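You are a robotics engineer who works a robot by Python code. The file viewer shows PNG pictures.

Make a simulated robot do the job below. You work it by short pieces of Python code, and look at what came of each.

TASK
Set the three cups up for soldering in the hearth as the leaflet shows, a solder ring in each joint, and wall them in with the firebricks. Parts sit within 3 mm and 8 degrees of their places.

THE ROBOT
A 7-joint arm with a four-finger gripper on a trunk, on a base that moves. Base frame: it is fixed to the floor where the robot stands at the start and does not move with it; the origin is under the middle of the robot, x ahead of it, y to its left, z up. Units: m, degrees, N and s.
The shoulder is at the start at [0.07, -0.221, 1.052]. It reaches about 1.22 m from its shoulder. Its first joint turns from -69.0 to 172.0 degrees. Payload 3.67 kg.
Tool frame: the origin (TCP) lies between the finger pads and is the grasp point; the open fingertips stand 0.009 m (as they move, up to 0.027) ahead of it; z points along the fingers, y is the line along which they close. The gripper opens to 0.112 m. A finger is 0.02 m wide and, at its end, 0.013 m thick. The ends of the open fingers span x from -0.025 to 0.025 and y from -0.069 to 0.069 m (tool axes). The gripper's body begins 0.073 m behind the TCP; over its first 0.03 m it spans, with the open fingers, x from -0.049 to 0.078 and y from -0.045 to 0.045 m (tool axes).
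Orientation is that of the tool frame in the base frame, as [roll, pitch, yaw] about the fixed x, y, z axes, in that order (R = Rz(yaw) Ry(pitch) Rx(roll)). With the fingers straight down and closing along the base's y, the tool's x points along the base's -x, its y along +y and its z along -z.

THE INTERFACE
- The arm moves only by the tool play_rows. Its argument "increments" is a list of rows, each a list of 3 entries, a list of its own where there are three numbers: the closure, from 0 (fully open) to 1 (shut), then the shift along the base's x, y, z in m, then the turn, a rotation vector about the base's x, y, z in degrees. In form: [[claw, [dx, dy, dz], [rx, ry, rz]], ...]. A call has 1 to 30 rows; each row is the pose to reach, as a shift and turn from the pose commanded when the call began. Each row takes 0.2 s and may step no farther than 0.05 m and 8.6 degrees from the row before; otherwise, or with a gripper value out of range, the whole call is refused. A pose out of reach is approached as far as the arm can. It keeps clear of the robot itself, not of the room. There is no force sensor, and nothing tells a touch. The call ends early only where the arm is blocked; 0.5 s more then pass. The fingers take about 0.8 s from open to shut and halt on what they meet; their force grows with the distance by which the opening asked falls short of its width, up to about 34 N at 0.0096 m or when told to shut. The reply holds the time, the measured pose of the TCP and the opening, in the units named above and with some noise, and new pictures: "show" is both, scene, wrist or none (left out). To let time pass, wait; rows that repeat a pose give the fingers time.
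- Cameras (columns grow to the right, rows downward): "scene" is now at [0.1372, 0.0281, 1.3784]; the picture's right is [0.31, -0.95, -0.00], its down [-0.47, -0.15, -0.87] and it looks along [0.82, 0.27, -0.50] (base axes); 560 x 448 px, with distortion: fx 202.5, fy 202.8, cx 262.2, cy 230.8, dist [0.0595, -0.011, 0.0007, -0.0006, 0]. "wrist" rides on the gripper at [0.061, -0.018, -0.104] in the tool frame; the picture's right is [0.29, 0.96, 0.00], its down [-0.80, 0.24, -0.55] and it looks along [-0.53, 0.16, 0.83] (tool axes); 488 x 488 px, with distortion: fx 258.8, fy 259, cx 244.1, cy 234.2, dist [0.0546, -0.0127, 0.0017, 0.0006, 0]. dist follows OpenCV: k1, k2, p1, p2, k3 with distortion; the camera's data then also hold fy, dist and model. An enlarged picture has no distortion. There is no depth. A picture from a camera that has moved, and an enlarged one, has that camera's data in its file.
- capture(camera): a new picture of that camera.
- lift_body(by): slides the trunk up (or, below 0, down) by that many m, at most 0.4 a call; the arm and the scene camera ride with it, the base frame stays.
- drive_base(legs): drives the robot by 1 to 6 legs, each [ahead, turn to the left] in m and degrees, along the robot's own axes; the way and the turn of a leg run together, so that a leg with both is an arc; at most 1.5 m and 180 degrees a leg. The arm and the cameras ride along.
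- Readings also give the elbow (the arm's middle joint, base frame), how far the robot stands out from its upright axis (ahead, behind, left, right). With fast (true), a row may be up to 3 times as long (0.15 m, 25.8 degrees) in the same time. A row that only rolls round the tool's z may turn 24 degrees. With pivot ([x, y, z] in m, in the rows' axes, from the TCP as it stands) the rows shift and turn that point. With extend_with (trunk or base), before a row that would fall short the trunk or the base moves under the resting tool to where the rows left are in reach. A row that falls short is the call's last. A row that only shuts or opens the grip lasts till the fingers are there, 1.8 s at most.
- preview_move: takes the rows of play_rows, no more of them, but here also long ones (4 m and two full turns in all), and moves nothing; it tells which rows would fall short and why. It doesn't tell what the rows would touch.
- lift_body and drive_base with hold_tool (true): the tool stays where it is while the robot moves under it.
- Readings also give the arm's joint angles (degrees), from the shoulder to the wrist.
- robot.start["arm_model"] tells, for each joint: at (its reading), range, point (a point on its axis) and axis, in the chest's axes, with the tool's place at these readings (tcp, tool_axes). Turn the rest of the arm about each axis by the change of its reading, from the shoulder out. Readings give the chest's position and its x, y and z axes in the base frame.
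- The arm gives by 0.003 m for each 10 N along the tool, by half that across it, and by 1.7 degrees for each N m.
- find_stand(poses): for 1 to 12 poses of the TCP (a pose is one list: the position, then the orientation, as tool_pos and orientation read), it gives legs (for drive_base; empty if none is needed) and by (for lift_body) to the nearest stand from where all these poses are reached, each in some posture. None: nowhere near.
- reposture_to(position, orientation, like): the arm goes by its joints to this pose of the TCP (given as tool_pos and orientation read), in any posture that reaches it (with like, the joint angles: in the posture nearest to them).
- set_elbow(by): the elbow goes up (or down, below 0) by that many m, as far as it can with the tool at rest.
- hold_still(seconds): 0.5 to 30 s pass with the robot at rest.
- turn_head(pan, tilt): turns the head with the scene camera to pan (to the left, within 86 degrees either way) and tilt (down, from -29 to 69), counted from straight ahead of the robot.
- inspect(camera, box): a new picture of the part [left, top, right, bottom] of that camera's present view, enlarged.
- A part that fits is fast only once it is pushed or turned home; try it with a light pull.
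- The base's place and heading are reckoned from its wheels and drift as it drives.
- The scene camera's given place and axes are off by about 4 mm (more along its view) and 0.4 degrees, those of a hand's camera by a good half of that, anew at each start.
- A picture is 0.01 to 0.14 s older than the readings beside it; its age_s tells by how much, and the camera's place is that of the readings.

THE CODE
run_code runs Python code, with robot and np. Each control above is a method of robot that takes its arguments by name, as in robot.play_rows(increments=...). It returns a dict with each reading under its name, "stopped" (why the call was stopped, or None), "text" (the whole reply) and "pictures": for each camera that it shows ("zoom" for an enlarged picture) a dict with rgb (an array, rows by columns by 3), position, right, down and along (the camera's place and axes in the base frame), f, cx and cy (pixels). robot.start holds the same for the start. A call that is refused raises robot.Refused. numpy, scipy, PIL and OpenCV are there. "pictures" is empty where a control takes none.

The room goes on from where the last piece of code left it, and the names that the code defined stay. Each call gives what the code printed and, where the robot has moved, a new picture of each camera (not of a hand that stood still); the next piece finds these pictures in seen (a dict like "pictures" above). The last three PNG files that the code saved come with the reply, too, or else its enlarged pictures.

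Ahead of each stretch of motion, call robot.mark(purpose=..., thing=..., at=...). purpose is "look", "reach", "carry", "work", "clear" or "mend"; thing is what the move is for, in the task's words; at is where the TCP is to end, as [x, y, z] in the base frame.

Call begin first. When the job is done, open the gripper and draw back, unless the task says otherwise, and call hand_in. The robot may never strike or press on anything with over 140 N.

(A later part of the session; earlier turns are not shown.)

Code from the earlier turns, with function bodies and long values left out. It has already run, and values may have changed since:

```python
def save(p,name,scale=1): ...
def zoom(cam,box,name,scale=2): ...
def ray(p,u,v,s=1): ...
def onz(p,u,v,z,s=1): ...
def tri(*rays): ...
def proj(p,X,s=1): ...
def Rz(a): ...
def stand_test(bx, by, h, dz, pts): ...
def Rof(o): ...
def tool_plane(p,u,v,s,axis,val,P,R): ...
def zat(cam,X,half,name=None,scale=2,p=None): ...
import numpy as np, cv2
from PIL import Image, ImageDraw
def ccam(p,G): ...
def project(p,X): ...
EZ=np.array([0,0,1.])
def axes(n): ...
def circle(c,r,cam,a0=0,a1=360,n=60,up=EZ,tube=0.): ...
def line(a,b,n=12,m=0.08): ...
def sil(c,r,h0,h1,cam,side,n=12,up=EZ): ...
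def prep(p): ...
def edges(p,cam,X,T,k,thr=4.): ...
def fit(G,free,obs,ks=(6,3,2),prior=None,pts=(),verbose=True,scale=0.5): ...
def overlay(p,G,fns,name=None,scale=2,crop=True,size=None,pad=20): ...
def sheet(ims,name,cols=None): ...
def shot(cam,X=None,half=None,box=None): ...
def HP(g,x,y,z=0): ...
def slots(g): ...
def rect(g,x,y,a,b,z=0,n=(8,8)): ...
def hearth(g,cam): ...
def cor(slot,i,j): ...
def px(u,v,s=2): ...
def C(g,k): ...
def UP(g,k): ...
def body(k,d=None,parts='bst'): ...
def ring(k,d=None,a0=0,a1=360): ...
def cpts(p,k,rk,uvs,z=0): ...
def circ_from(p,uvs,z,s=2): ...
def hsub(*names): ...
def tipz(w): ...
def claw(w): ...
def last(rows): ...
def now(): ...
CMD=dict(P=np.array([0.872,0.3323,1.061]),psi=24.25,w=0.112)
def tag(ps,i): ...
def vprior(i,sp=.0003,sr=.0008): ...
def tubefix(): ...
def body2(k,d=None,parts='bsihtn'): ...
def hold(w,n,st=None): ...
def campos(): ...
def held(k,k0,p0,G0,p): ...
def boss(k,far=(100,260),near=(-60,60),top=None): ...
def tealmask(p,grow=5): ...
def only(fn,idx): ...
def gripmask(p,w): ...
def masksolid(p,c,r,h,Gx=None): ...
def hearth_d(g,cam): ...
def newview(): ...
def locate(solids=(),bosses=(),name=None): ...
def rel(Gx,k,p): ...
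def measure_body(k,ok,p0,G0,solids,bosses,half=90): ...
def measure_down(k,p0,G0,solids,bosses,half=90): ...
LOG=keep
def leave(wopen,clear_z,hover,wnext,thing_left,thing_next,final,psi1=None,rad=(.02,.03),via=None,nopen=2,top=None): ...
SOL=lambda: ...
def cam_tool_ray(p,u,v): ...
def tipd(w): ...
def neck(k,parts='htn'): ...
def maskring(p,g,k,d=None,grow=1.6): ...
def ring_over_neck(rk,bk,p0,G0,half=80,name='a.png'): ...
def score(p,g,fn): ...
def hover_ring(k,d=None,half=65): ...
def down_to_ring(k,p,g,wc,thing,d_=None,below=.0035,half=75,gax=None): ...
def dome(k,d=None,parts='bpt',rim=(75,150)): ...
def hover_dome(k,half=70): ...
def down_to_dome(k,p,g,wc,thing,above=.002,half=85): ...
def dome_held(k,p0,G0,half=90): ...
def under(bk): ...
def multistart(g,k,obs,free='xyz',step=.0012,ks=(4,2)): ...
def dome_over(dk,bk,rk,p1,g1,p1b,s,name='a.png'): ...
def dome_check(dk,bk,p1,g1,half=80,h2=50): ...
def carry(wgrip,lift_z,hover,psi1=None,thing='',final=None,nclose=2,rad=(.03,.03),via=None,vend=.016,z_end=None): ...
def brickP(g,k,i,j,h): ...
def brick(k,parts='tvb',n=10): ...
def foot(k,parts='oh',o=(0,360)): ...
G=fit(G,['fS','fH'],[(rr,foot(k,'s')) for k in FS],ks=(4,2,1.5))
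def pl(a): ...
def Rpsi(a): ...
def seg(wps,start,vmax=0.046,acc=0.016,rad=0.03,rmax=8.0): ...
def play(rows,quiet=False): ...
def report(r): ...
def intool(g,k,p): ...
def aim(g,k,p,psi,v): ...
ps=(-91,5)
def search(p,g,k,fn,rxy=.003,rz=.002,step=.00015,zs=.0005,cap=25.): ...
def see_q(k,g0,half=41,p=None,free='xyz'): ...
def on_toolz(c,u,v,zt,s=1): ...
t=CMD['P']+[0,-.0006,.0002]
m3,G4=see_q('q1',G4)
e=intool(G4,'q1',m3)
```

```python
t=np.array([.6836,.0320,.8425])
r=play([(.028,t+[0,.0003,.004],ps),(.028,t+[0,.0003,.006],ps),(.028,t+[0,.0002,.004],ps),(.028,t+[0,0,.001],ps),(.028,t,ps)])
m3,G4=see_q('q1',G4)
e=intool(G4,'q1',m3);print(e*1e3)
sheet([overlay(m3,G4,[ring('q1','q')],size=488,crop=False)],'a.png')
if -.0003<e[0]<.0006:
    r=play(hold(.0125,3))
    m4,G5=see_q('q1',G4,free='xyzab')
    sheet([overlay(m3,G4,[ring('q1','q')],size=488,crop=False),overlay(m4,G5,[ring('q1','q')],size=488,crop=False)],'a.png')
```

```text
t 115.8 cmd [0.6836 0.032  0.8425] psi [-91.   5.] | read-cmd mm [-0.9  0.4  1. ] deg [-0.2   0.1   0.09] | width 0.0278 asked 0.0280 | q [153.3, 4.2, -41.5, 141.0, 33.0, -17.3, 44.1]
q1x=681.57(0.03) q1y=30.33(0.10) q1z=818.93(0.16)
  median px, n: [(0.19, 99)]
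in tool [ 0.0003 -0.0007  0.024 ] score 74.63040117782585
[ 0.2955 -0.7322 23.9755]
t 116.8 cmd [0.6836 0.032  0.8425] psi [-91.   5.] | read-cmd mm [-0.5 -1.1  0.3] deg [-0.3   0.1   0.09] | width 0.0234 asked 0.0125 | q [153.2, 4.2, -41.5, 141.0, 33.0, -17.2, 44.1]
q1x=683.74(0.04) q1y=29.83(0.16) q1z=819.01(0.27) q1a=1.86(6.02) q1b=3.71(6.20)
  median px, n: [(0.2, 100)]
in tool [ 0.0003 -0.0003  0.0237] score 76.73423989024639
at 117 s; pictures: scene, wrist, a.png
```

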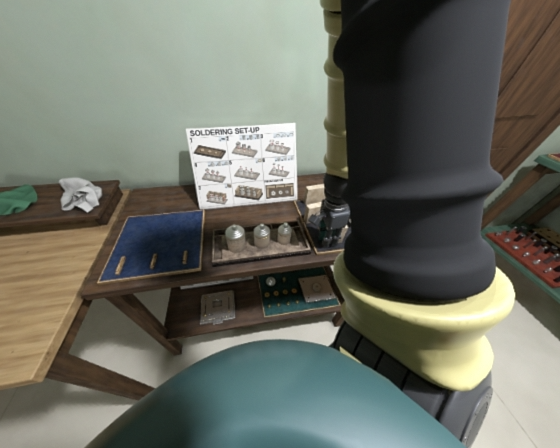

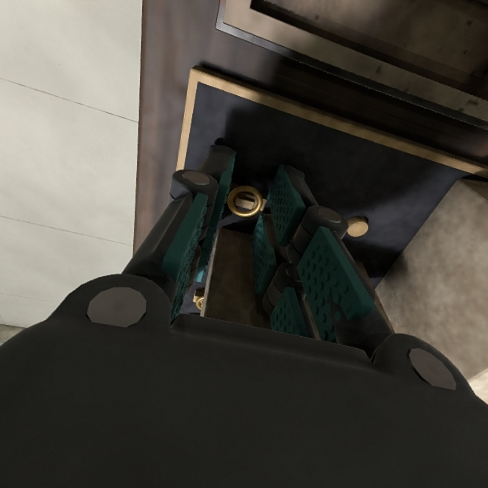

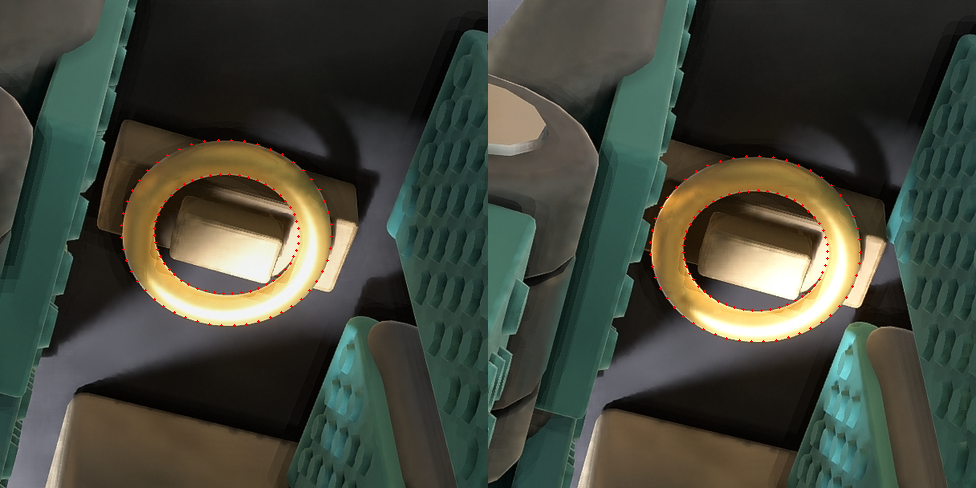

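```python
P=CMD['P'].copy();ps3=(-91,3);t=np.array([.6831,.0312,.8439])
robot.mark(purpose='mend',thing='small solder ring (pinch it above its rest)',at=[float(x) for x in t])
r=play([(.027,P,ps),(.027,P,ps),(.027,P+[-.0002,-.0004,.004],(-91,4)),(.027,t+[0,0,.006],ps3),(.022,t+[0,0,.006],ps3),(.022,t+[0,0,.004],ps3),(.022,t+[0,0,.0015],ps3),(.022,t,ps3)])
m3,G4=see_q('q1',G4)
e=intool(G4,'q1',m3);print(e*1e3)
sheet([overlay(m3,G4,[ring('q1','q')],size=488,crop=False)],'a.png')
if abs(e[1])<.001 and .0245<e[2]<.0262:
    r=play(hold(.015,3))
    m4,G5=see_q('q1',G4,free='xyzab')
    sheet([overlay(m3,G4,[ring('q1','q')],size=488,crop=False),overlay(m4,G5,[ring('q1','q')],size=488,crop=False)],'a.png')
```

```text
t 119.2 cmd [0.6831 0.0312 0.8439] psi [-91.   3.] | read-cmd mm [0.5 0.1 2.9] deg [ 0.09 -0.4   0.02] | width 0.0221 asked 0.0220 | q [154.9, 5.9, -42.2, 140.8, 32.6, -18.2, 43.2]
q1x=682.36(0.03) q1y=30.51(0.09) q1z=818.13(0.17)
  median px, n: [(0.19, 95)]
in tool [0.0011 0.0004 0.0278] score 75.21284183632696
[ 1.1133  0.375  27.8209]
at 119 s; pictures: scene, wrist, a.png
```

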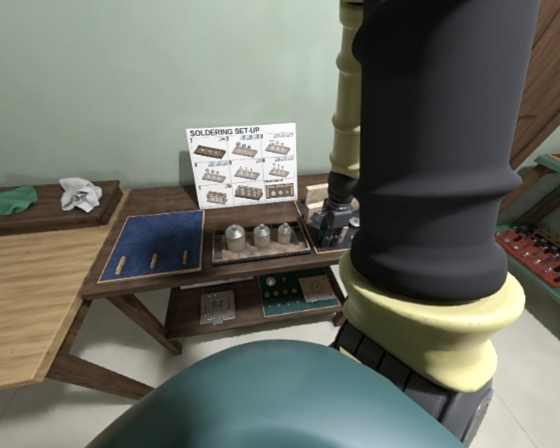

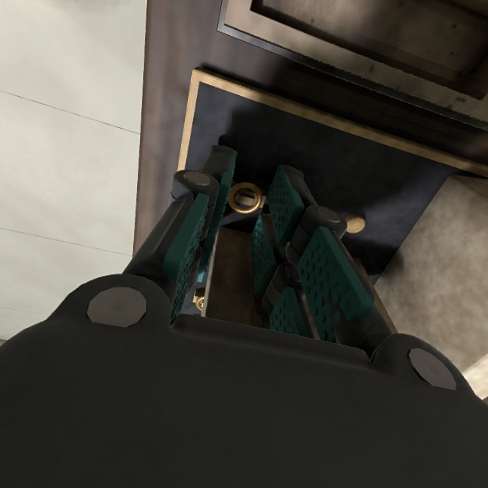

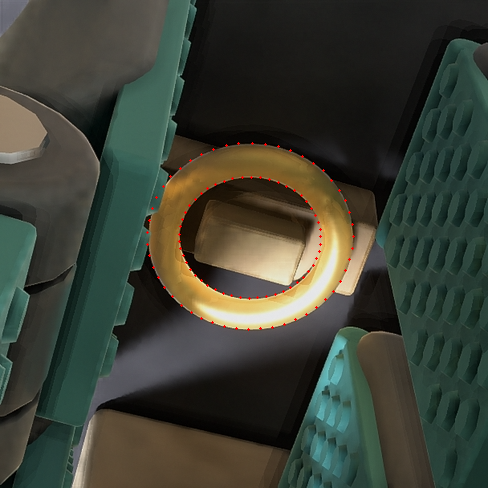

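```python
z=shot('wrist',box=[215,170,295,250]);c=ccam(z,G)
def gam(p,size,g=.6):
    im=Image.fromarray(p['rgb']);im=im.resize((size,int(size*im.height/im.width)),Image.BICUBIC);a=np.asarray(im).astype(float);return Image.fromarray((255*(a/255)**g).astype(np.uint8))
sg=shot('scene',C(G,'q1')+[0,0,.02],20)
gam(z,976).save('a.png');gam(sg,900).save('b.png')
print(LOG[-1][1]['text'])
```

```text
time_s: 119.2
tool_pos: [0.6836, 0.0313, 0.8468]
orientation: [179.6, 2.9, 89.0]
gripper_width: 0.0221
joint angles: [154.9, 5.9, -42.2, 140.8, 32.6, -18.2, 43.2]
elbow: [0.544, 0.1883, 1.5084]
joints allow a turn about the tool's z of: [170.0, -290.0]
trunk travel left (down, up): [-0.5, 0.34]
robot x, y, heading: [0.1425, 0.3299, 24.1]
stands out: [0.436, 0.28, 0.3, 0.549]
chest position: [0.1375, 0.3287, 1.0515]
chest axes: [[0.9119, 0.4103, 0.0002], [-0.4103, 0.9119, 0.0003], [-0.0001, -0.0003, 1.0]]
head pan, tilt: [-34.0, 46.0]
at 119 s; pictures: a.png, b.png
```

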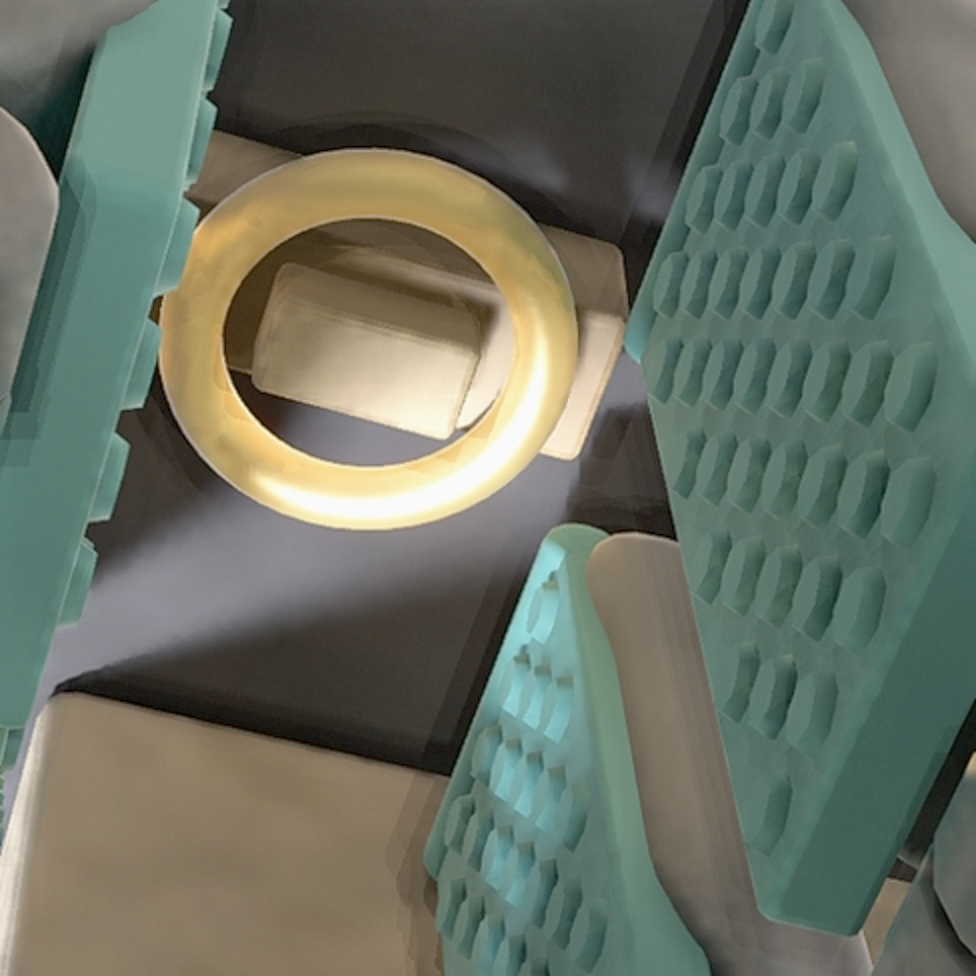

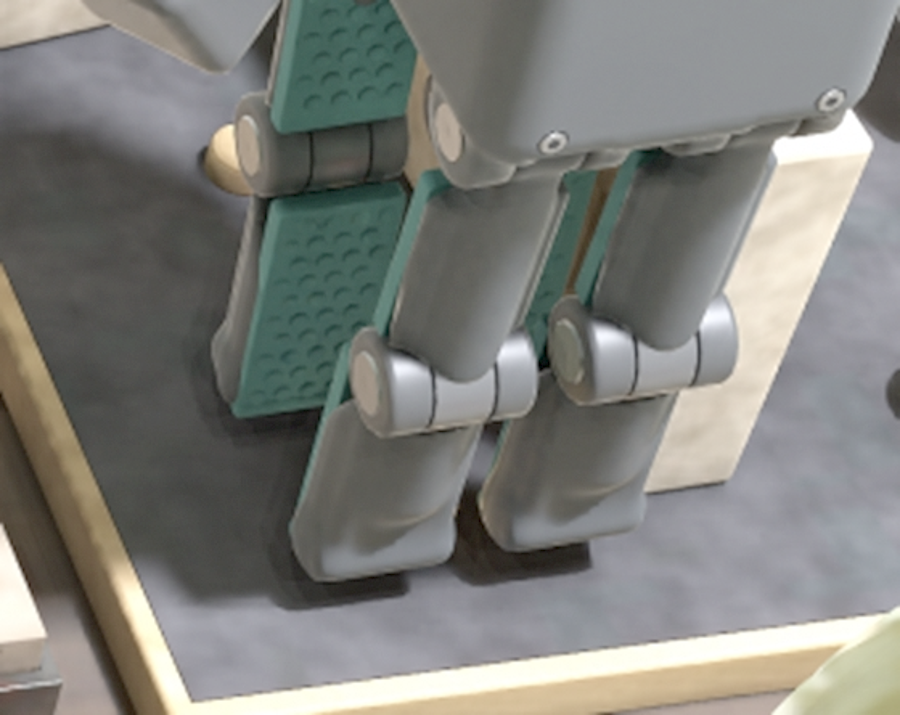

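```python
P=CMD['P'].copy()
r=play([(.022,P+[0,0,-.0008],ps3),(.022,P+[0,0,-.0015],ps3),(.022,P+[0,0,-.0015],ps3)])
m3,G4=see_q('q1',G4)
sheet([overlay(m3,G4,[ring('q1','q')],size=300,crop=False)],'a.png')
```

```text
t 120.1 cmd [0.6831 0.0312 0.8424] psi [-91.   3.] | read-cmd mm [0.6 0.2 4.2] deg [-0.   -0.2  -0.09] | width 0.0221 asked 0.0220 | q [154.8, 5.8, -42.2, 140.7, 32.6, -18.3, 43.2]
q1x=682.34(0.03) q1y=30.54(0.09) q1z=818.18(0.18)
  median px, n: [(0.18, 95)]
in tool [0.0009 0.0002 0.0276] score 73.33339051634579
at 120 s; pictures: scene, wrist, a.png
```

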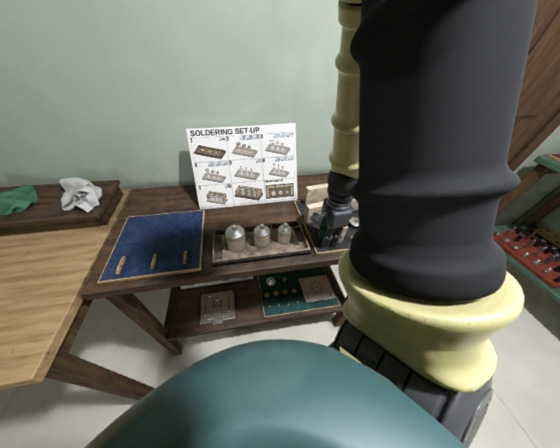

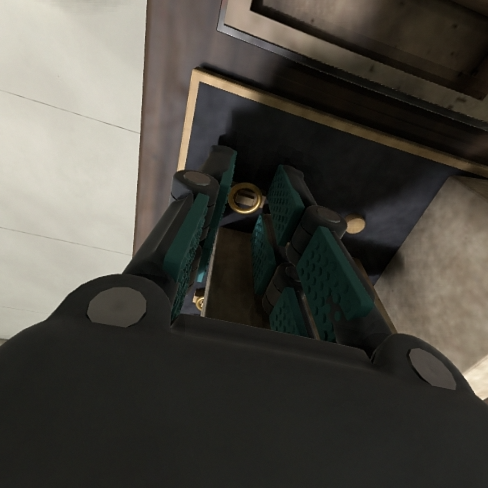

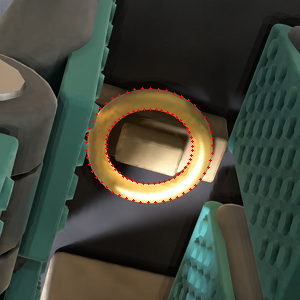

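```python
P=CMD['P']+[0,0,.0033]
r=play([(.022,P,ps3),(.014,P,ps3),(.014,P,ps3),(.014,P,ps3)])
m4,G5=see_q('q1',G4,free='xyzab')
sheet([overlay(m4,G5,[ring('q1','q')],size=488,crop=False)],'a.png')
```

```text
t 121.2 cmd [0.6831 0.0312 0.8457] psi [-91.   3.] | read-cmd mm [-0.3  0.   1.9] deg [ 0.1  -0.2   0.01] | width 0.0149 asked 0.0140 | q [154.9, 5.7, -42.3, 140.7, 32.5, -18.6, 43.2]
q1x=682.12(0.16) q1y=29.44(0.45) q1z=817.25(0.84) q1a=-3.43(10.80) q1b=-9.11(12.78)
  median px, n: [(0.15, 62)]
in tool [-0.0012 -0.0001  0.0294] score 48.957718450930805
at 121 s; pictures: scene, wrist, a.png
```

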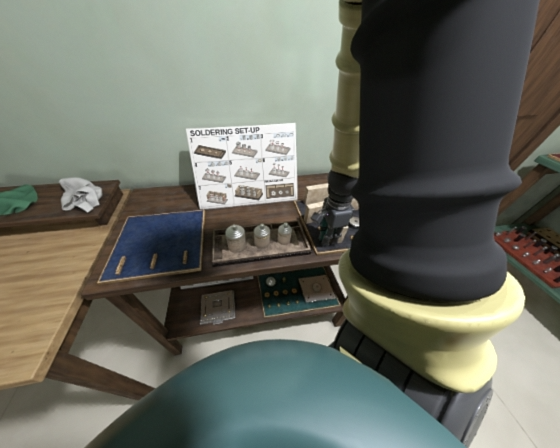

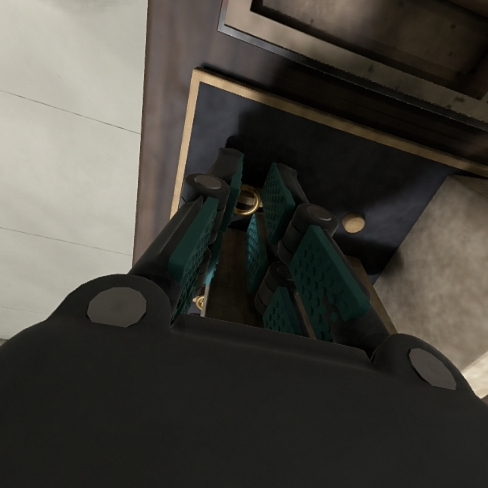

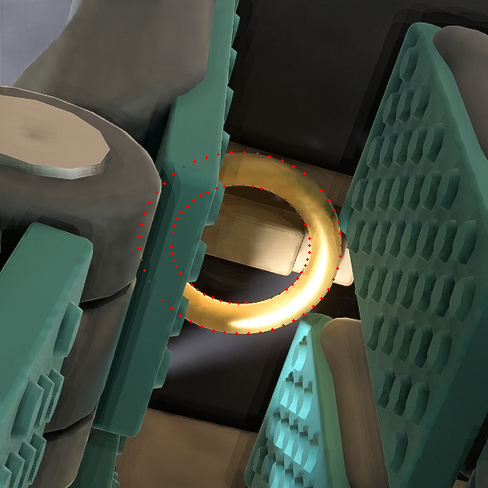

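```python
sg2=shot('scene',C(G,'q1')+[0,0,.02],20)
print(sg['cx'],sg2['cx'],sg['cy'],sg2['cy'],sg['f'])
def shift(a,b,box):
    x0,y0,x1,y1=box;A=cv2.cvtColor(a['rgb'],cv2.COLOR_RGB2GRAY).astype(np.float32);B=cv2.cvtColor(b['rgb'],cv2.COLOR_RGB2GRAY).astype(np.float32)
    res=cv2.matchTemplate(B,A[y0:y1,x0:x1],cv2.TM_CCOEFF_NORMED);_,mx,_,(x,y)=cv2.minMaxLoc(res)
    f=lambda l,c,r:.5*(l-r)/(l-2*c+r)
    return x+f(*res[y,x-1:x+2])-x0-(b['cx']-a['cx']),y+f(*res[y-1:y+2,x])-y0-(b['cy']-a['cy']),round(mx,3)
print('screw',shift(sg,sg2,(320,65,370,105)),'screw2',shift(sg,sg2,(495,40,535,78)),'brick corner',shift(sg,sg2,(430,270,480,320)),'tray corner',shift(sg,sg2,(70,380,150,435)))
c=ccam(sg,G);X=CMD['P']+[-.04,0,.08];print('px per mm z',project(c,X+[0,0,.001])-project(c,X),'y',project(c,X+[0,.001,0])-project(c,X),'x',project(c,X+[.001,0,0])-project(c,X))
z2=shot('wrist',box=[215,170,295,250])
gam(z2,800).save('a.png');gam(sg2,700).save('b.png')
```

```text
-646.6 -646.6 136.9 136.9 2831.0
screw (np.float32(2.349762), np.float32(-4.602558), 0.962) screw2 (np.float32(0.777771), np.float32(-2.9549255), 0.887) brick corner (np.float32(1.2479858), np.float32(0.0206604), 0.996) tray corner (np.float32(0.13948822), np.float32(-3.405365), 0.995)
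px per mm z [[ 1.3032 -3.3136]] y [[-4.3934  0.5881]] x [[-2.0553 -3.2634]]
at 121 s; pictures: a.png, b.png
```

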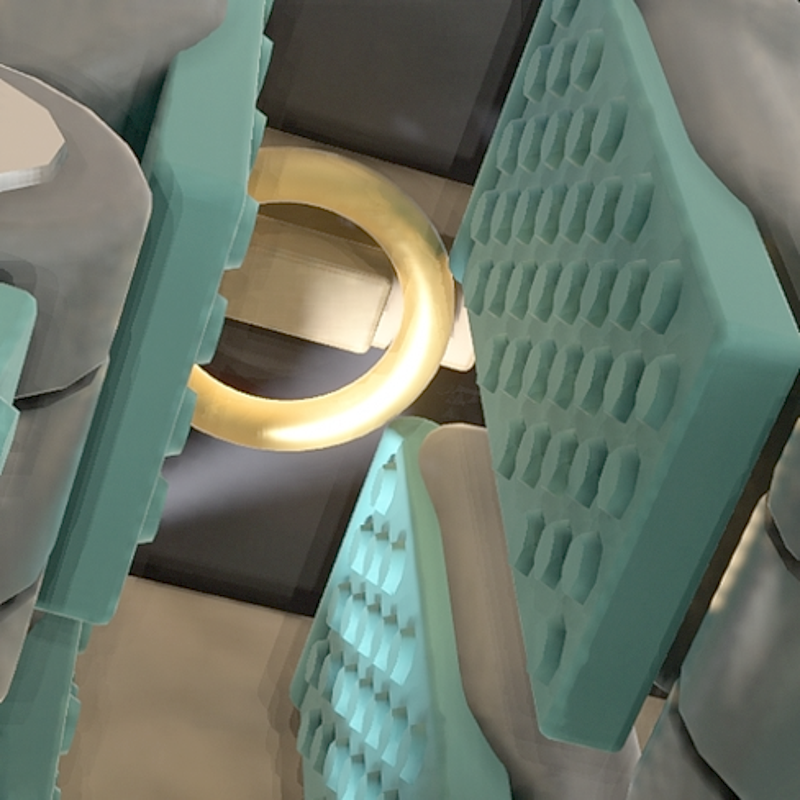

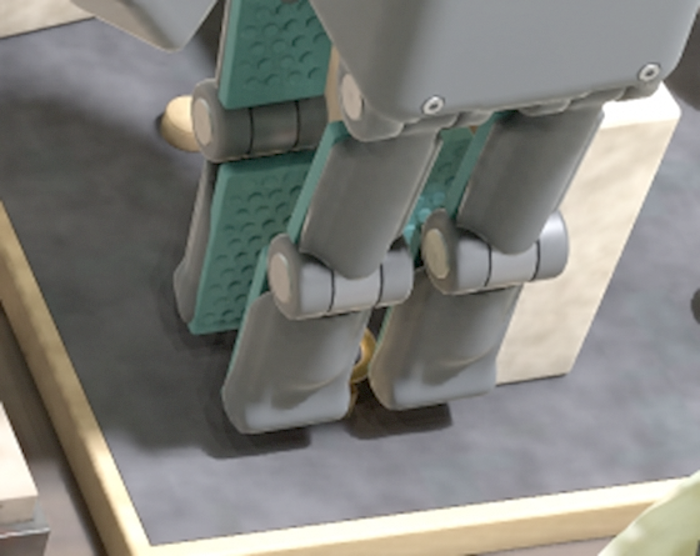

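```python
r=play(hold(.0105,3))
m4,G5=see_q('q1',G5,free='xyz')
z2=shot('wrist',box=[215,170,295,250])
sheet([gam(z2,700)],'a.png')
```

```text
t 122.2 cmd [0.6831 0.0312 0.8457] psi [-91.   3.] | read-cmd mm [-0.3 -0.1  2.1] deg [ 0.1  -0.1   0.01] | width 0.0149 asked 0.0105 | q [154.9, 5.6, -42.3, 140.7, 32.5, -18.7, 43.2]
q1x=682.99(0.08) q1y=27.71(0.20) q1z=814.26(0.37)
  median px, n: [(0.38, 59)]
in tool [-0.0026  0.0007  0.0328] score 30.181207863117674
at 122 s; pictures: scene, wrist, a.png
```

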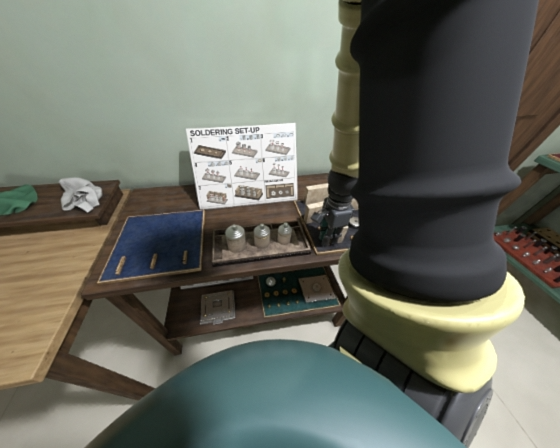

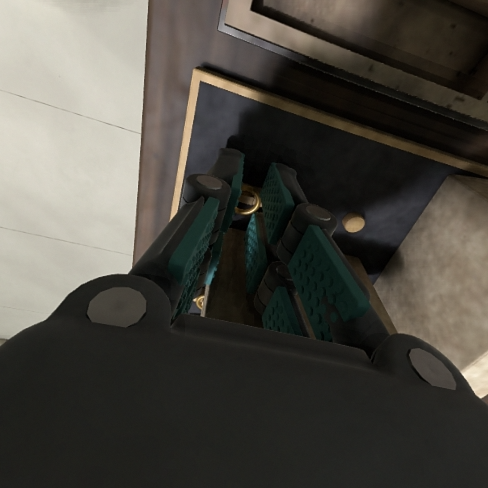

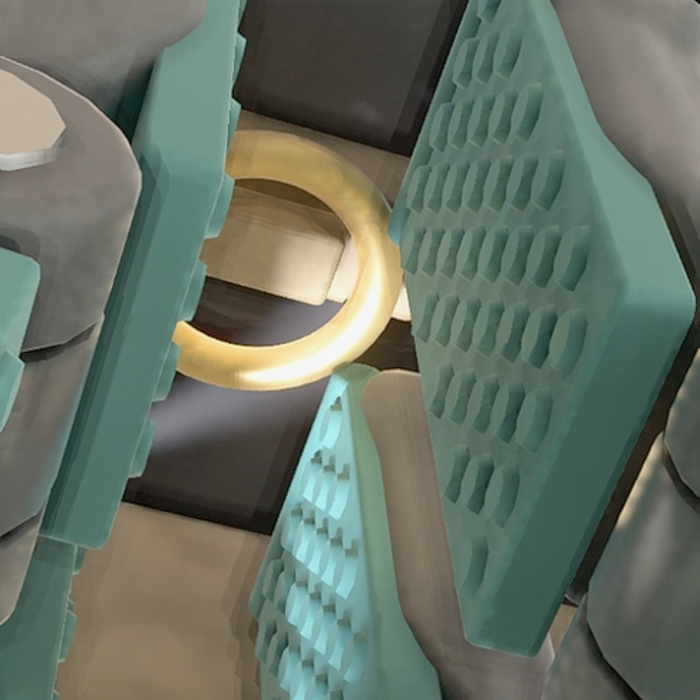

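```python
P=CMD['P'].copy();w=CMD['w'];za=z2
r=play([(w,P+[0,0,.002],ps3),(w,P+[0,0,.004],ps3),(w,P+[0,0,.0055],ps3),(w,P+[0,0,.0055],ps3)])
zb=shot('wrist',box=[215,170,295,250])
sg3=shot('scene',C(G,'q1')+[0,0,.02],20)
sheet([gam(za,560),gam(zb,560)],'a.png')
```

```text
t 123.3 cmd [0.6831 0.0312 0.8512] psi [-91.   3.] | read-cmd mm [-0.6  0.8  0. ] deg [ 0.1  -0.2   0.01] | width 0.0108 asked 0.0105 | q [155.2, 5.3, -42.6, 140.8, 32.4, -19.1, 43.2]
at 123 s; pictures: scene, wrist, a.png
```

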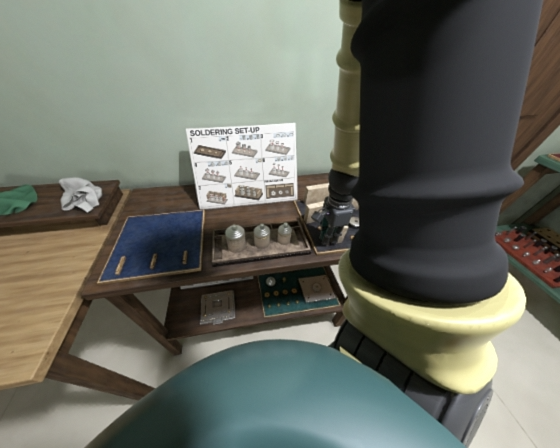

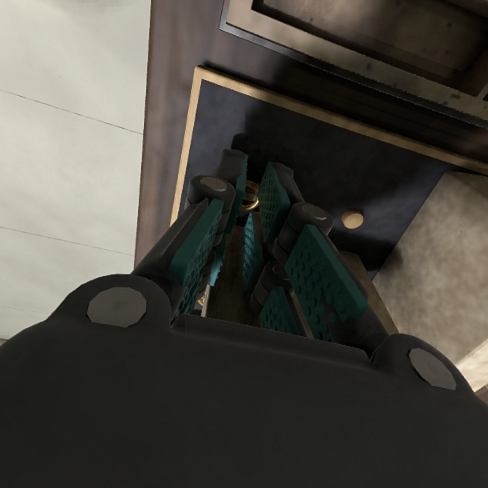

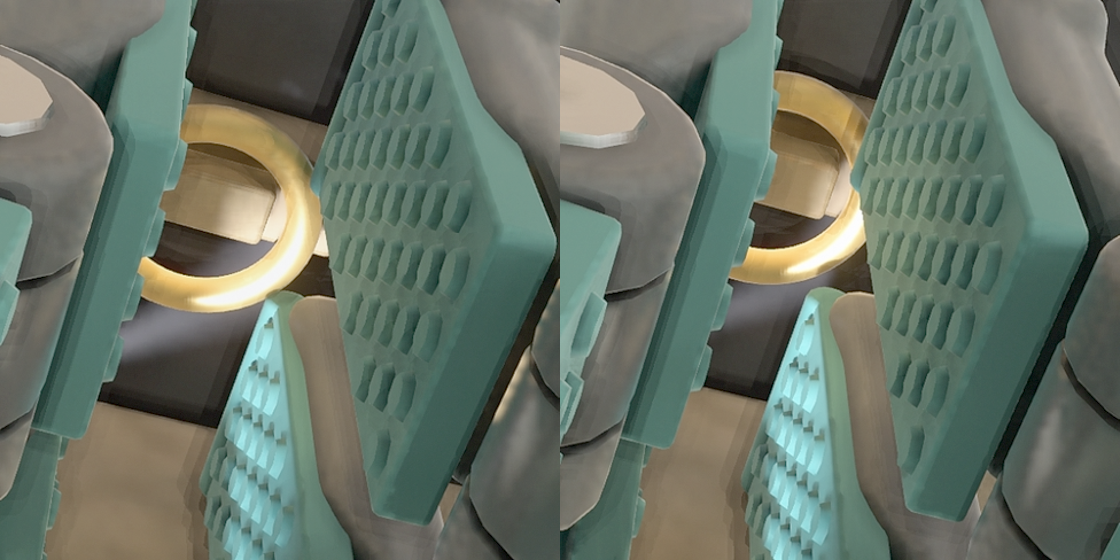

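```python
m=open('mot2.py').read()
m=m.replace("def pl(a): return np.array(a,float) if np.ndim(a) else np.array([a,0.])","def pl(a): return np.r_[np.atleast_1d(np.array(a,float)),0.,0.][:3]")
m=m.replace("as_matrix()@R0","as_matrix()@Rot.from_euler('x',-a[2],degrees=True).as_matrix()@R0")
m=m.replace("d[:,3:5]","d[:,3:6]").replace("for j in range(5)],1)","for j in range(6)],1)").replace("(K[I[j]][5],q[:3],q[3:5])","(K[I[j]][6],q[:3],q[3:6])")
open('mot2.py','w').write(m);exec(m)
CMD['psi']=pl(CMD['psi'])
key=np.array([.6833,.0304,.8186])
ps=(-1,0,10);v=np.array([0,0,tipz(.017)-.0047])
t=key+[.0008,0,0]-Rpsi(ps)@v;print(t, Rpsi(ps)[:,2])
ax=-Rpsi(ps)[:,2]
hov=t+ax*.016+[0,.001,0]
robot.mark(purpose='mend',thing='small solder ring (regrip across its rest)',at=[float(x) for x in t])
P=CMD['P'].copy()
rows=seg([(P+[0,.004,.010],ps3,.024,.015),([.684,.060,.876],(-80,0,0),.024),([.684,.062,.886],(-10,0,9),.024),(t+ax*.034+[0,.004,0],ps,.024,.02),(hov,ps,.024,.01)],now(),rad=[.004,.006,.006,.006])
def fingerpts(P,psi,w):
    tz=tipz(w);L=[[x*a,s*(w/2+y),tz-h] for x in(-1,-.3,.3,1) for s in(-1,1) for a,y,h in((.025,0,0),(.025,.0135,.003),(.026,.014,.03),(.0275,.022,.045),(.0275,.022,.053),(.028,.021,.068),(.028,.022,.085))]
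    return P+np.array(L)@Rpsi(psi).T
def clear_of(rows,k,g=None):
    g=g or G;best=1
    for w,P,psi in rows:
        X=fingerpts(P,psi,w)-C(g,k);c,s=np.cos(g[k+'t']),np.sin(g[k+'t'])
        d=np.c_[np.abs(X[:,0]*c+X[:,1]*s)-g['kL'],np.abs(-X[:,0]*s+X[:,1]*c)-g['kW'],X[:,2]-g['kH']]
        best=min(best,np.where((d>0).any(1),np.linalg.norm(np.maximum(d,0),axis=1),d.max(1)).min())
    return round(best*1e3,1)
G['k3x']+=.0015;G['k3y']=key[1]-.0282-G['kW']
print(len(rows),'clearance to brick along the way',[clear_of([x],'k3') for x in rows],'at grasp',clear_of([(.024,t,ps)],'k3'))
assert clear_of(rows[1:],'k3')>2
r=play(rows)
G.update(q1x=key[0],q1y=key[1]-.001,q1z=.8186)
m2,G3=see_q('q1',G)
z=shot('wrist',box=[130,90,330,290]);sg=shot('scene',C(G,'q1')+[0,0,.03],25)
sheet([overlay(m2,G3,[ring('q1','q')],size=445,crop=False),gam(z,445),sg],'a.png')
```

```text
[0.6842 0.0342 0.8401] [-0.003  -0.1736 -0.9848]
18 clearance to brick along the way [np.float64(4.7), np.float64(14.7), np.float64(27.0), np.float64(25.2), np.float64(23.3), np.float64(22.3), np.float64(21.9), np.float64(21.6), np.float64(21.7), np.float64(22.2), np.float64(22.8), np.float64(23.5), np.float64(23.8), np.float64(22.9), np.float64(17.4), np.float64(11.8), np.float64(7.4), np.float64(4.9)] at grasp 1.1
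t 127.3 cmd [0.6842 0.038  0.8558] psi [-1.  0. 10.] | read-cmd mm [-0.9  0.7  0.4] deg [0.3  0.19 0.1 ] | width 0.0236 asked 0.0240 | q [158.5, 7.1, -36.2, 141.4, -9.6, -15.5, -1.8]
q1x=684.17(0.09) q1y=30.23(0.02) q1z=817.61(0.21)
  median px, n: [(0.19, 89)]
in tool [ 0.0003 -0.0018  0.0375] score 74.67350964531472
at 127 s; pictures: scene, wrist, a.png
```

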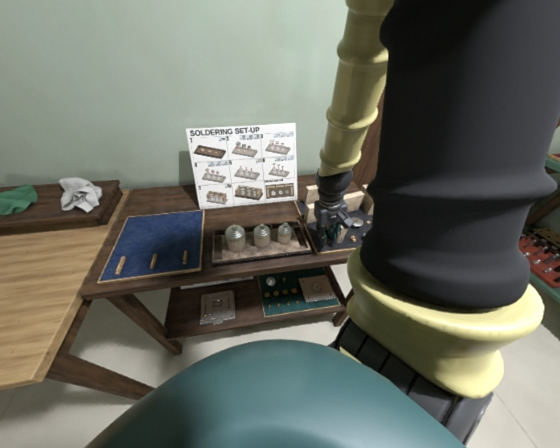

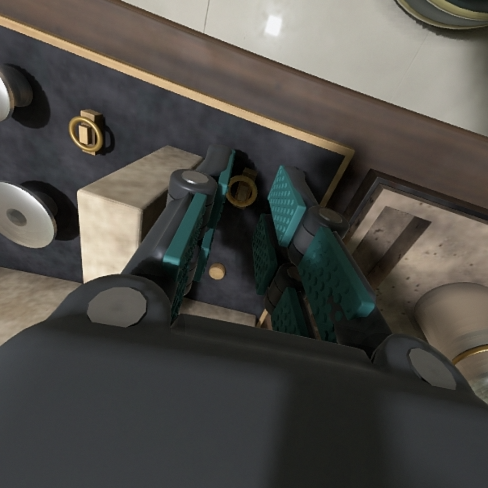

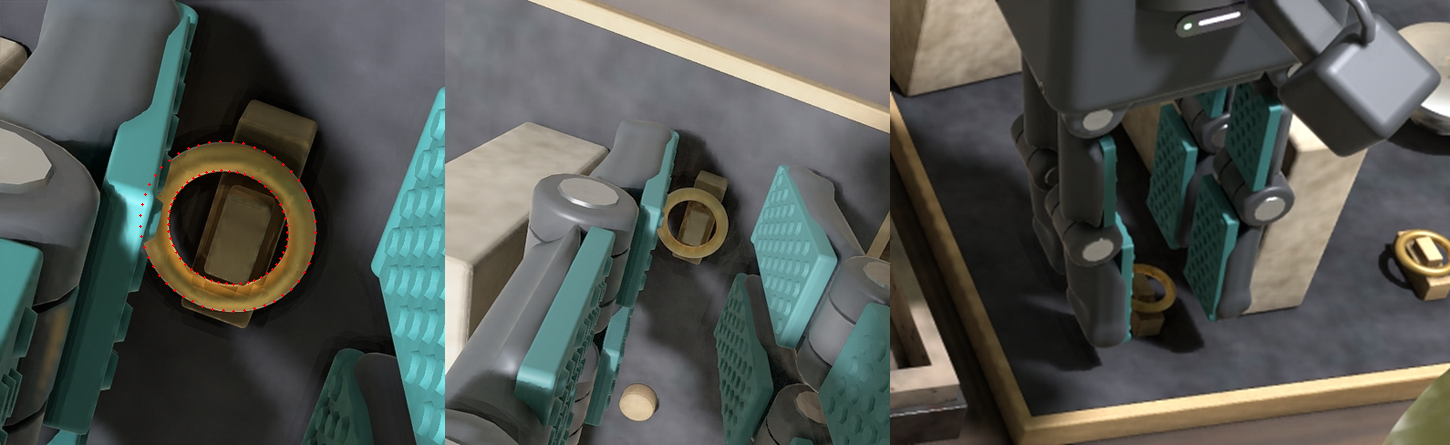

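```python
zk=shot('wrist',box=[60,120,230,290]);gripmask(zk,.024)
g=search(zk,G3,'k3',brick('k3'),rxy=.004,rz=0,step=.00025)
g=fit(g,['k3x','k3y'],[(zk,brick('k3'))],ks=(3,2,1.5))
print('brick left face from ring centre',(g['k3y']+g['kW']-G3['q1y'])*1e3)
for rho in(10,12,13):
    p_=(-1,0,rho);t_=C(G3,'q1')+[0,.0012,0]-Rpsi(p_)@np.array([0,0,tipz(.017)-.0049]);print(rho,clear_of([(.024,t_,p_)],'k3',g),'lowest tip above cloth',(fingerpts(t_,p_,.024)[:,2].min()-(G3['q1z']-.0098))*1e3)
overlay(zk,g,[brick('k3')],'a.png',size=600,crop=False)
```

```text
k3x=725.24(0.07) k3y=-8.57(0.07)
  median px, n: [(0.21, 17)]
brick left face from ring centre -26.904242640680163
10 1.0 lowest tip above cloth 2.5281405712420657
12 2.2 lowest tip above cloth 2.1520648669693943
13 2.2 lowest tip above cloth 1.8537639622357993
at 127 s; pictures: a.png
```

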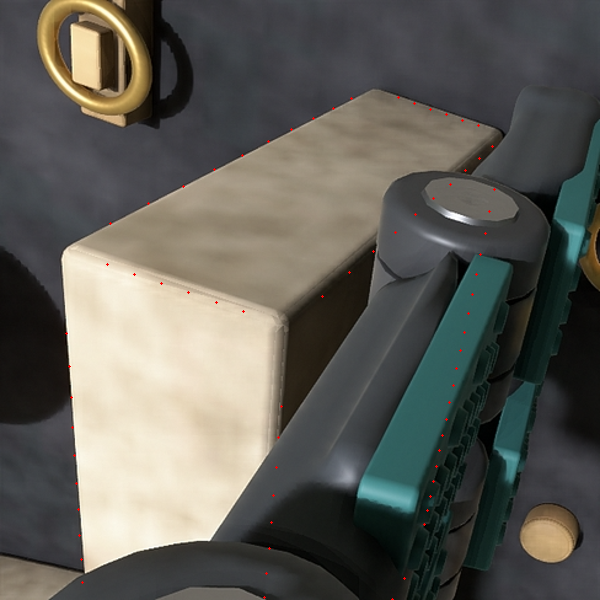

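```python
ps=(-1,0,12);v=np.array([0,-.0012,tipz(.017)-.0049])
t=aim(G3,'q1',m2,ps,v);ax=-Rpsi(ps)[:,2];print(t)
r=play(seg([(t+ax*.007,ps,.024,.008),(t,ps,.024,.006)],now(),rad=.002,acc=.008))
m3,G4=see_q('q1',G3)
e=intool(G4,'q1',m3)-v;print('error',e*1e3)
sheet([overlay(m3,G4,[ring('q1','q')],size=488,crop=False)],'a.png')
assert np.abs(e[:2]).max()<.0013 and abs(e[2])<.0015
r=play(hold(.0115,3))
m4,G5=see_q('q1',G4,free='xyzab')
sg=shot('scene',C(G,'q1')+[0,0,.02],20)
sheet([overlay(m3,G4,[ring('q1','q')],size=445,crop=False),overlay(m4,G5,[ring('q1','q')],size=445,crop=False),sg],'a.png')
```

```text
[0.6839 0.0354 0.8401]
t 128.5 cmd [0.6839 0.0354 0.8401] psi [-1.  0. 12.] | read-cmd mm [-1.   1.6  2.2] deg [0.4  0.09 0.1 ] | width 0.0236 asked 0.0240 | q [155.6, 6.3, -36.0, 141.7, -9.4, -13.0, -1.0]
q1x=683.05(0.08) q1y=30.07(0.02) q1z=818.94(0.17)
  median px, n: [(0.19, 94)]
in tool [-0.0005 -0.0002  0.0245] score 75.25561313575221
error [-0.4992  1.0426  2.9045]
Traceback (most recent call last):
  File "code85", line 7, in <module>
    assert np.abs(e[:2]).max()<.0013 and abs(e[2])<.0015
           ^^^^^^^^^^^^^^^^^^^^^^^^^^^^^^^^^^^^^^^^^^^^^
AssertionError
at 128 s; pictures: scene, wrist, a.png
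```

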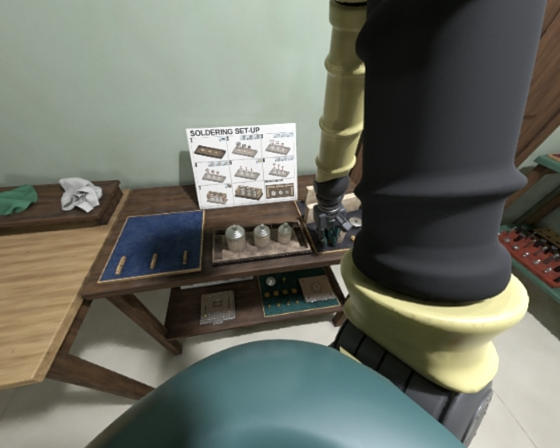

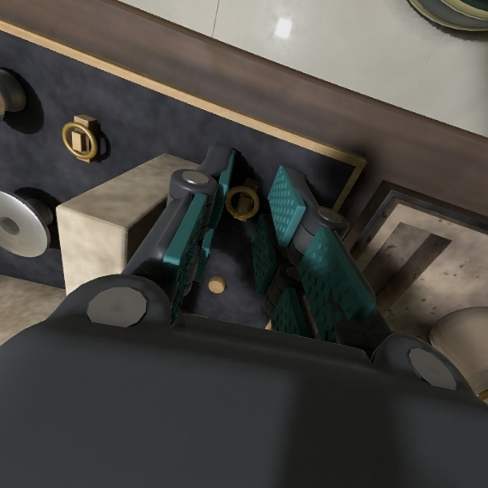

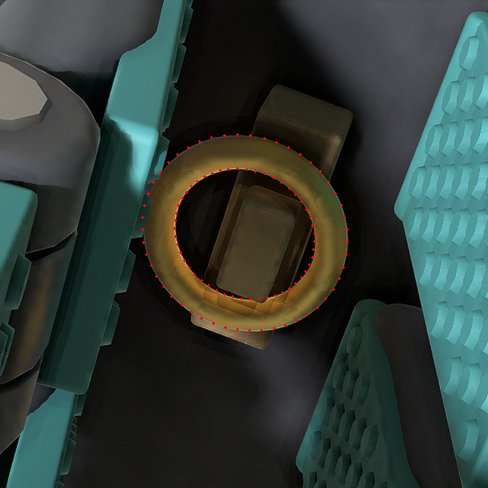

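```python
r=play(hold(.0115,3))
m4,G5=see_q('q1',G4,free='xyzab')
za=shot('wrist',box=[210,165,290,245])
P=CMD['P'].copy();w=CMD['w'];ax=-Rpsi(ps)[:,2]
if r['gripper_width']>.0145:
    r=play([(w,P+ax*.002,ps),(w,P+ax*.004,ps),(w,P+ax*.0052,ps),(w,P+ax*.0052,ps)])
    m5,G6=see_q('q1',{**G5,**held('q1','q1',m4,G5,shot('wrist'))},free='xyzab')
zb=shot('wrist',box=[210,165,290,245]);sg=shot('scene',C(G,'q1')+[0,0,.02],20)
sheet([gam(za,445),gam(zb,445),gam(sg,560,.8)],'a.png')
```

```text
t 129.4 cmd [0.6839 0.0354 0.8401] psi [-1.  0. 12.] | read-cmd mm [-1.8  0.4  1.8] deg [ 0.1 -0.   0.2] | width 0.0149 asked 0.0115 | q [155.1, 6.0, -35.9, 141.7, -9.4, -12.7, -0.9]
q1x=683.83(0.32) q1y=32.05(0.03) q1z=819.27(0.67) q1a=0.94(12.28) q1b=-80.17(10.75)
  median px, n: [(0.12, 65)]
in tool [-0.0005 -0.0001  0.0226] score 56.3483528041205
t 130.4 cmd [0.6839 0.0364 0.8452] psi [-1.  0. 12.] | read-cmd mm [-2.5  1.7  0.1] deg [ 0.1 -0.   0.1] | width 0.0149 asked 0.0115 | q [155.6, 5.6, -35.8, 141.8, -9.3, -13.4, -0.8]
q1x=683.06(0.33) q1y=33.84(0.03) q1z=823.08(0.68) q1a=6.28(12.19) q1b=-78.15(10.84)
  median px, n: [(0.12, 64)]
in tool [-0.0004  0.0001  0.0223] score 54.82900965809925
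at 130 s; pictures: scene, wrist, a.png
```

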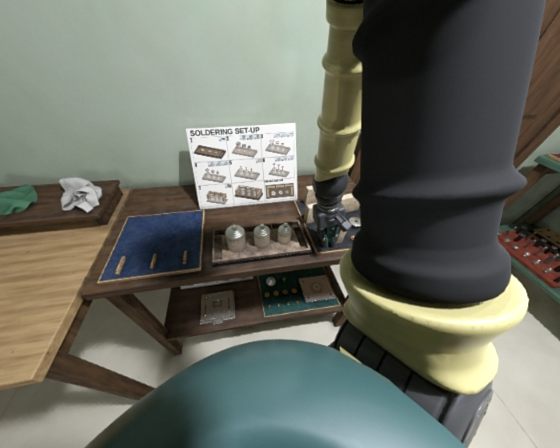

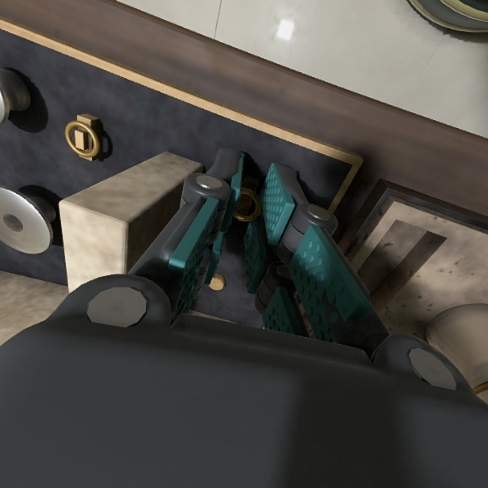

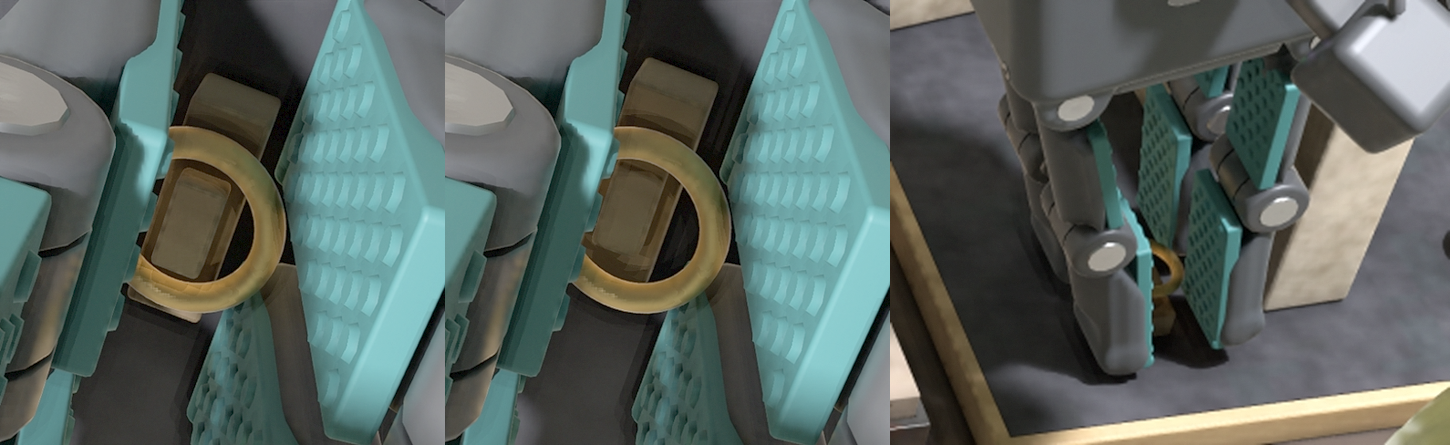

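```python
sc=shot('scene',[.712,.262,.875],46)
for dk,bk in(('dL','bL'),('dM','bM'),('dS','bS')):
    G=fit(G,[bk+'x',bk+'y'],[(sc,body2(bk,parts='bs'))],ks=(3,1.5))
    G.update({dk+'x':G[bk+'x'],dk+'y':G[bk+'y'],dk+'z':G['hz']+G[bk+'H']+.003,dk+'a':0,dk+'b':0})
    G=fit(G,[dk+'x',dk+'y'],[(sc,dome(dk,parts='bpt'))],ks=(3,1.5))
vq=intool(G6,'q1',m5);print(vq)
top=C(G,'dL')+EZ*G['dLQ']
t=top-Rpsi(ps)@vq+[.0012,-.0008,0]
P=CMD['P'].copy();w=CMD['w']
robot.mark(purpose='carry',thing='small solder ring to the spigot of the large cup',at=[float(x) for x in t-[0,0,.003]])
rows=seg([(P+ax*.025,ps,w,.02),([P[0]+.004,P[1]+.05,.968],ps,w),(np.r_[t[:2],.968],ps,w),(t+[0,0,.011],ps,w,.012),(t+[0,0,.006],ps,w,.006)],now(),rad=[.01,.04,.014,.001])
print('brick clearance',clear_of(rows,'k3',g))
r=play(rows)
def q_over(qk,dk,p0,G0,name='a.png'):
    p=shot('wrist',CMD['P']+Rpsi(CMD['psi'])@[0,0,.026],41);tealmask(p,3)
    g={**G,**held(qk,qk,p0,G0,p)}
    g=fit(g,[qk+s for s in 'xy'],[(p,ring(qk,'q'))],ks=(4,2,1.5));print('ring in tool',intool(g,qk,p)*1e3)
    pb=shot('wrist',C(G,dk)+[-.005,0,.015],80)
    s=shot('scene',C(G,dk)+[0,0,.03],20)
    return p,pb,s,g
p1,p1b,s,g1=q_over('q1','dL',m5,G6)
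sheet([overlay(p1,g1,[ring('q1','q'),dome('dL',parts='ptz')],size=488,crop=False),overlay(p1b,g1,[dome('dL',parts='bpt')],size=488,crop=False),overlay(s,g1,[ring('q1','q'),dome('dL',parts='ptz')],size=560,crop=False)],'a.png')
```

```text
bLx=713.44(0.17) bLy=343.02(0.11)
  median px, n: [(0.14, 45)]
dLx=713.39(0.17) dLy=342.93(0.12)
  median px, n: [(0.54, 64)]
bMx=710.93(0.17) bMy=256.69(0.12)
  median px, n: [(0.14, 47)]
dMx=709.48(0.16) dMy=256.75(0.12)
  median px, n: [(0.29, 62)]
bSx=710.39(0.18) bSy=179.37(0.14)
  median px, n: [(0.2, 48)]
dSx=709.67(0.17) dSy=179.43(0.13)
  median px, n: [(0.41, 61)]
[-0.0004  0.0001  0.0223]
brick clearance 10.6
t 133.5 cmd [0.7143 0.3467 0.9436] psi [-1.  0. 12.] | read-cmd mm [-0.2  0.1  0.3] deg [0.  0.1 0.1] | width 0.0147 asked 0.0115 | q [163.5, -12.9, -1.8, 129.1, 3.4, -40.0, 23.7]
q1x=714.75(0.02) q1y=342.46(0.02)
  median px, n: [(0.33, 64)]
ring in tool [-0.2934 -0.3074 22.4087]
at 133 s; pictures: scene, wrist, a.png
```

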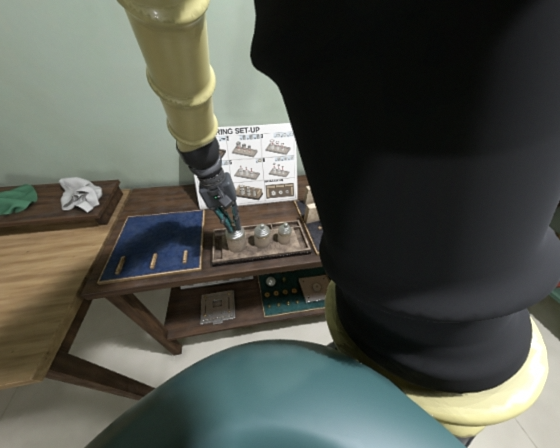

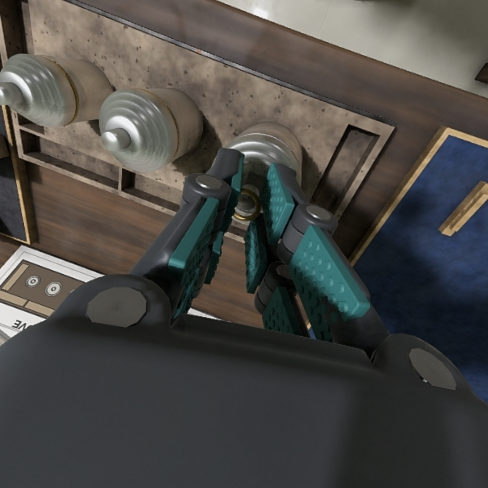

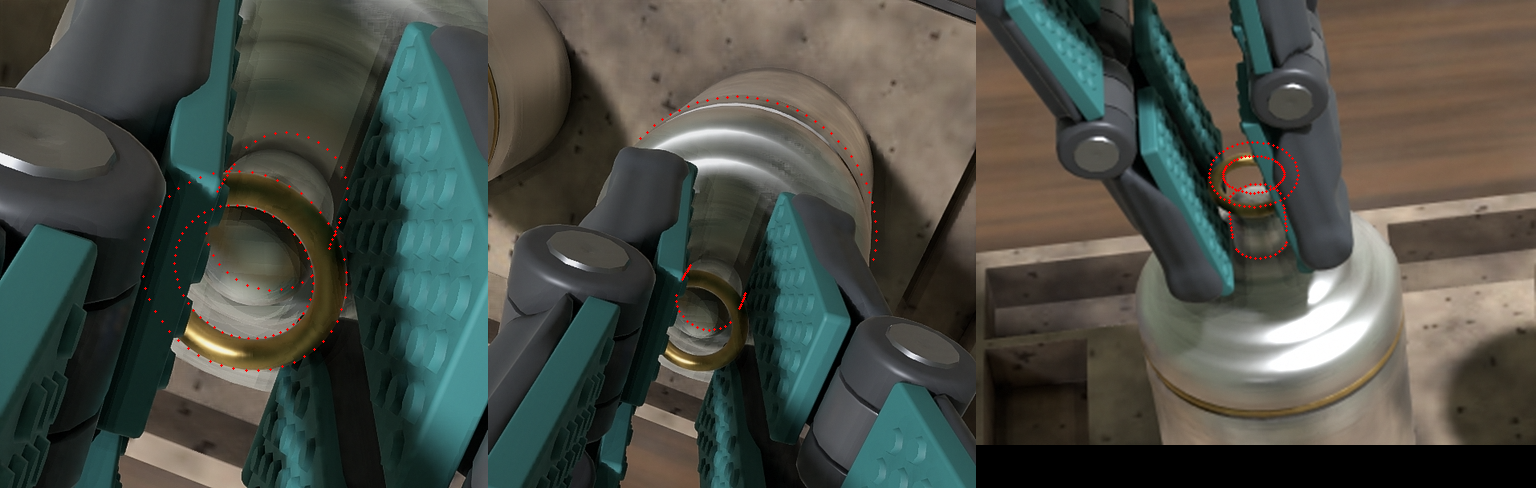

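```python
def q_solve(qk,dk,bk,p1,p1b,s,g1,name='a.png',spig='ptz'):
    for p in(p1,p1b): tealmask(p,3)
    gripmask_=None
    maskring(p1,g1,qk,'q',1.3)
    nb=lambda g,cam:[circle(C(g,dk),g[dk+'R'],cam,-45,45,30)]
    sp=lambda g,cam:[circle(C(g,dk)+EZ*g[dk+'Z'],g['dP'],cam,-60,75,20),circle(C(g,dk)+EZ*g[dk+'Q'],g['dP'],cam,110,230,20)]
    g=search(p1,g1,dk,sp,rxy=.003,rz=0)
    g=fit(g,[dk+a for a in 'xyz'],[(p1,sp),(p1b,nb)],ks=(5,3,1.5),prior={dk+'z':(g1[dk+'z'],.001)})
    d=C(g,dk)+EZ*g[dk+'Q']-C(g,qk);print('wrist: spigot top - ring',d*1e3)
    h=fit(G,[dk+'x',dk+'y'],[(s,dome(dk,parts='b'))],ks=(3,1.5),verbose=0);s.pop('mask',None);tealmask(s,2)
    h.update({qk+'a':g[qk+'a'],qk+'b':g[qk+'b']})
    for a,v_ in zip('xyz',C(h,dk)+EZ*h[dk+'Q']-d): h[qk+a]=v_
    h=search(s,h,qk,ring(qk,'q'),rxy=.002,rz=0);h=fit(h,[qk+'x',qk+'y'],[(s,ring(qk,'q'))],ks=(3,2),verbose=0)
    print('scene (same dz):',(C(h,dk)+EZ*h[dk+'Q']-C(h,qk))*1e3)
    sheet([overlay(p1,g,[ring(qk,'q'),sp],size=500,pad=30),overlay(p1b,g,[nb],size=400,pad=30),overlay(s,h,[ring(qk,'q'),dome(dk,parts='bptz')],size=500,pad=15)],name)
    return g,d
g2,d=q_solve('q1','dL','bL',p1,p1b,s,g1)
```

```text
dLx=715.28(0.07) dLy=342.12(0.04) dLz=880.86(0.17)
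  median px, n: [(0.41, 32), (0.25, 30)]
wrist: spigot top - ring [ 0.5213 -0.3351 -7.0468]
scene (same dz): [ 1.8503 -0.3097 -7.0468]
at 133 s; pictures: a.png
```

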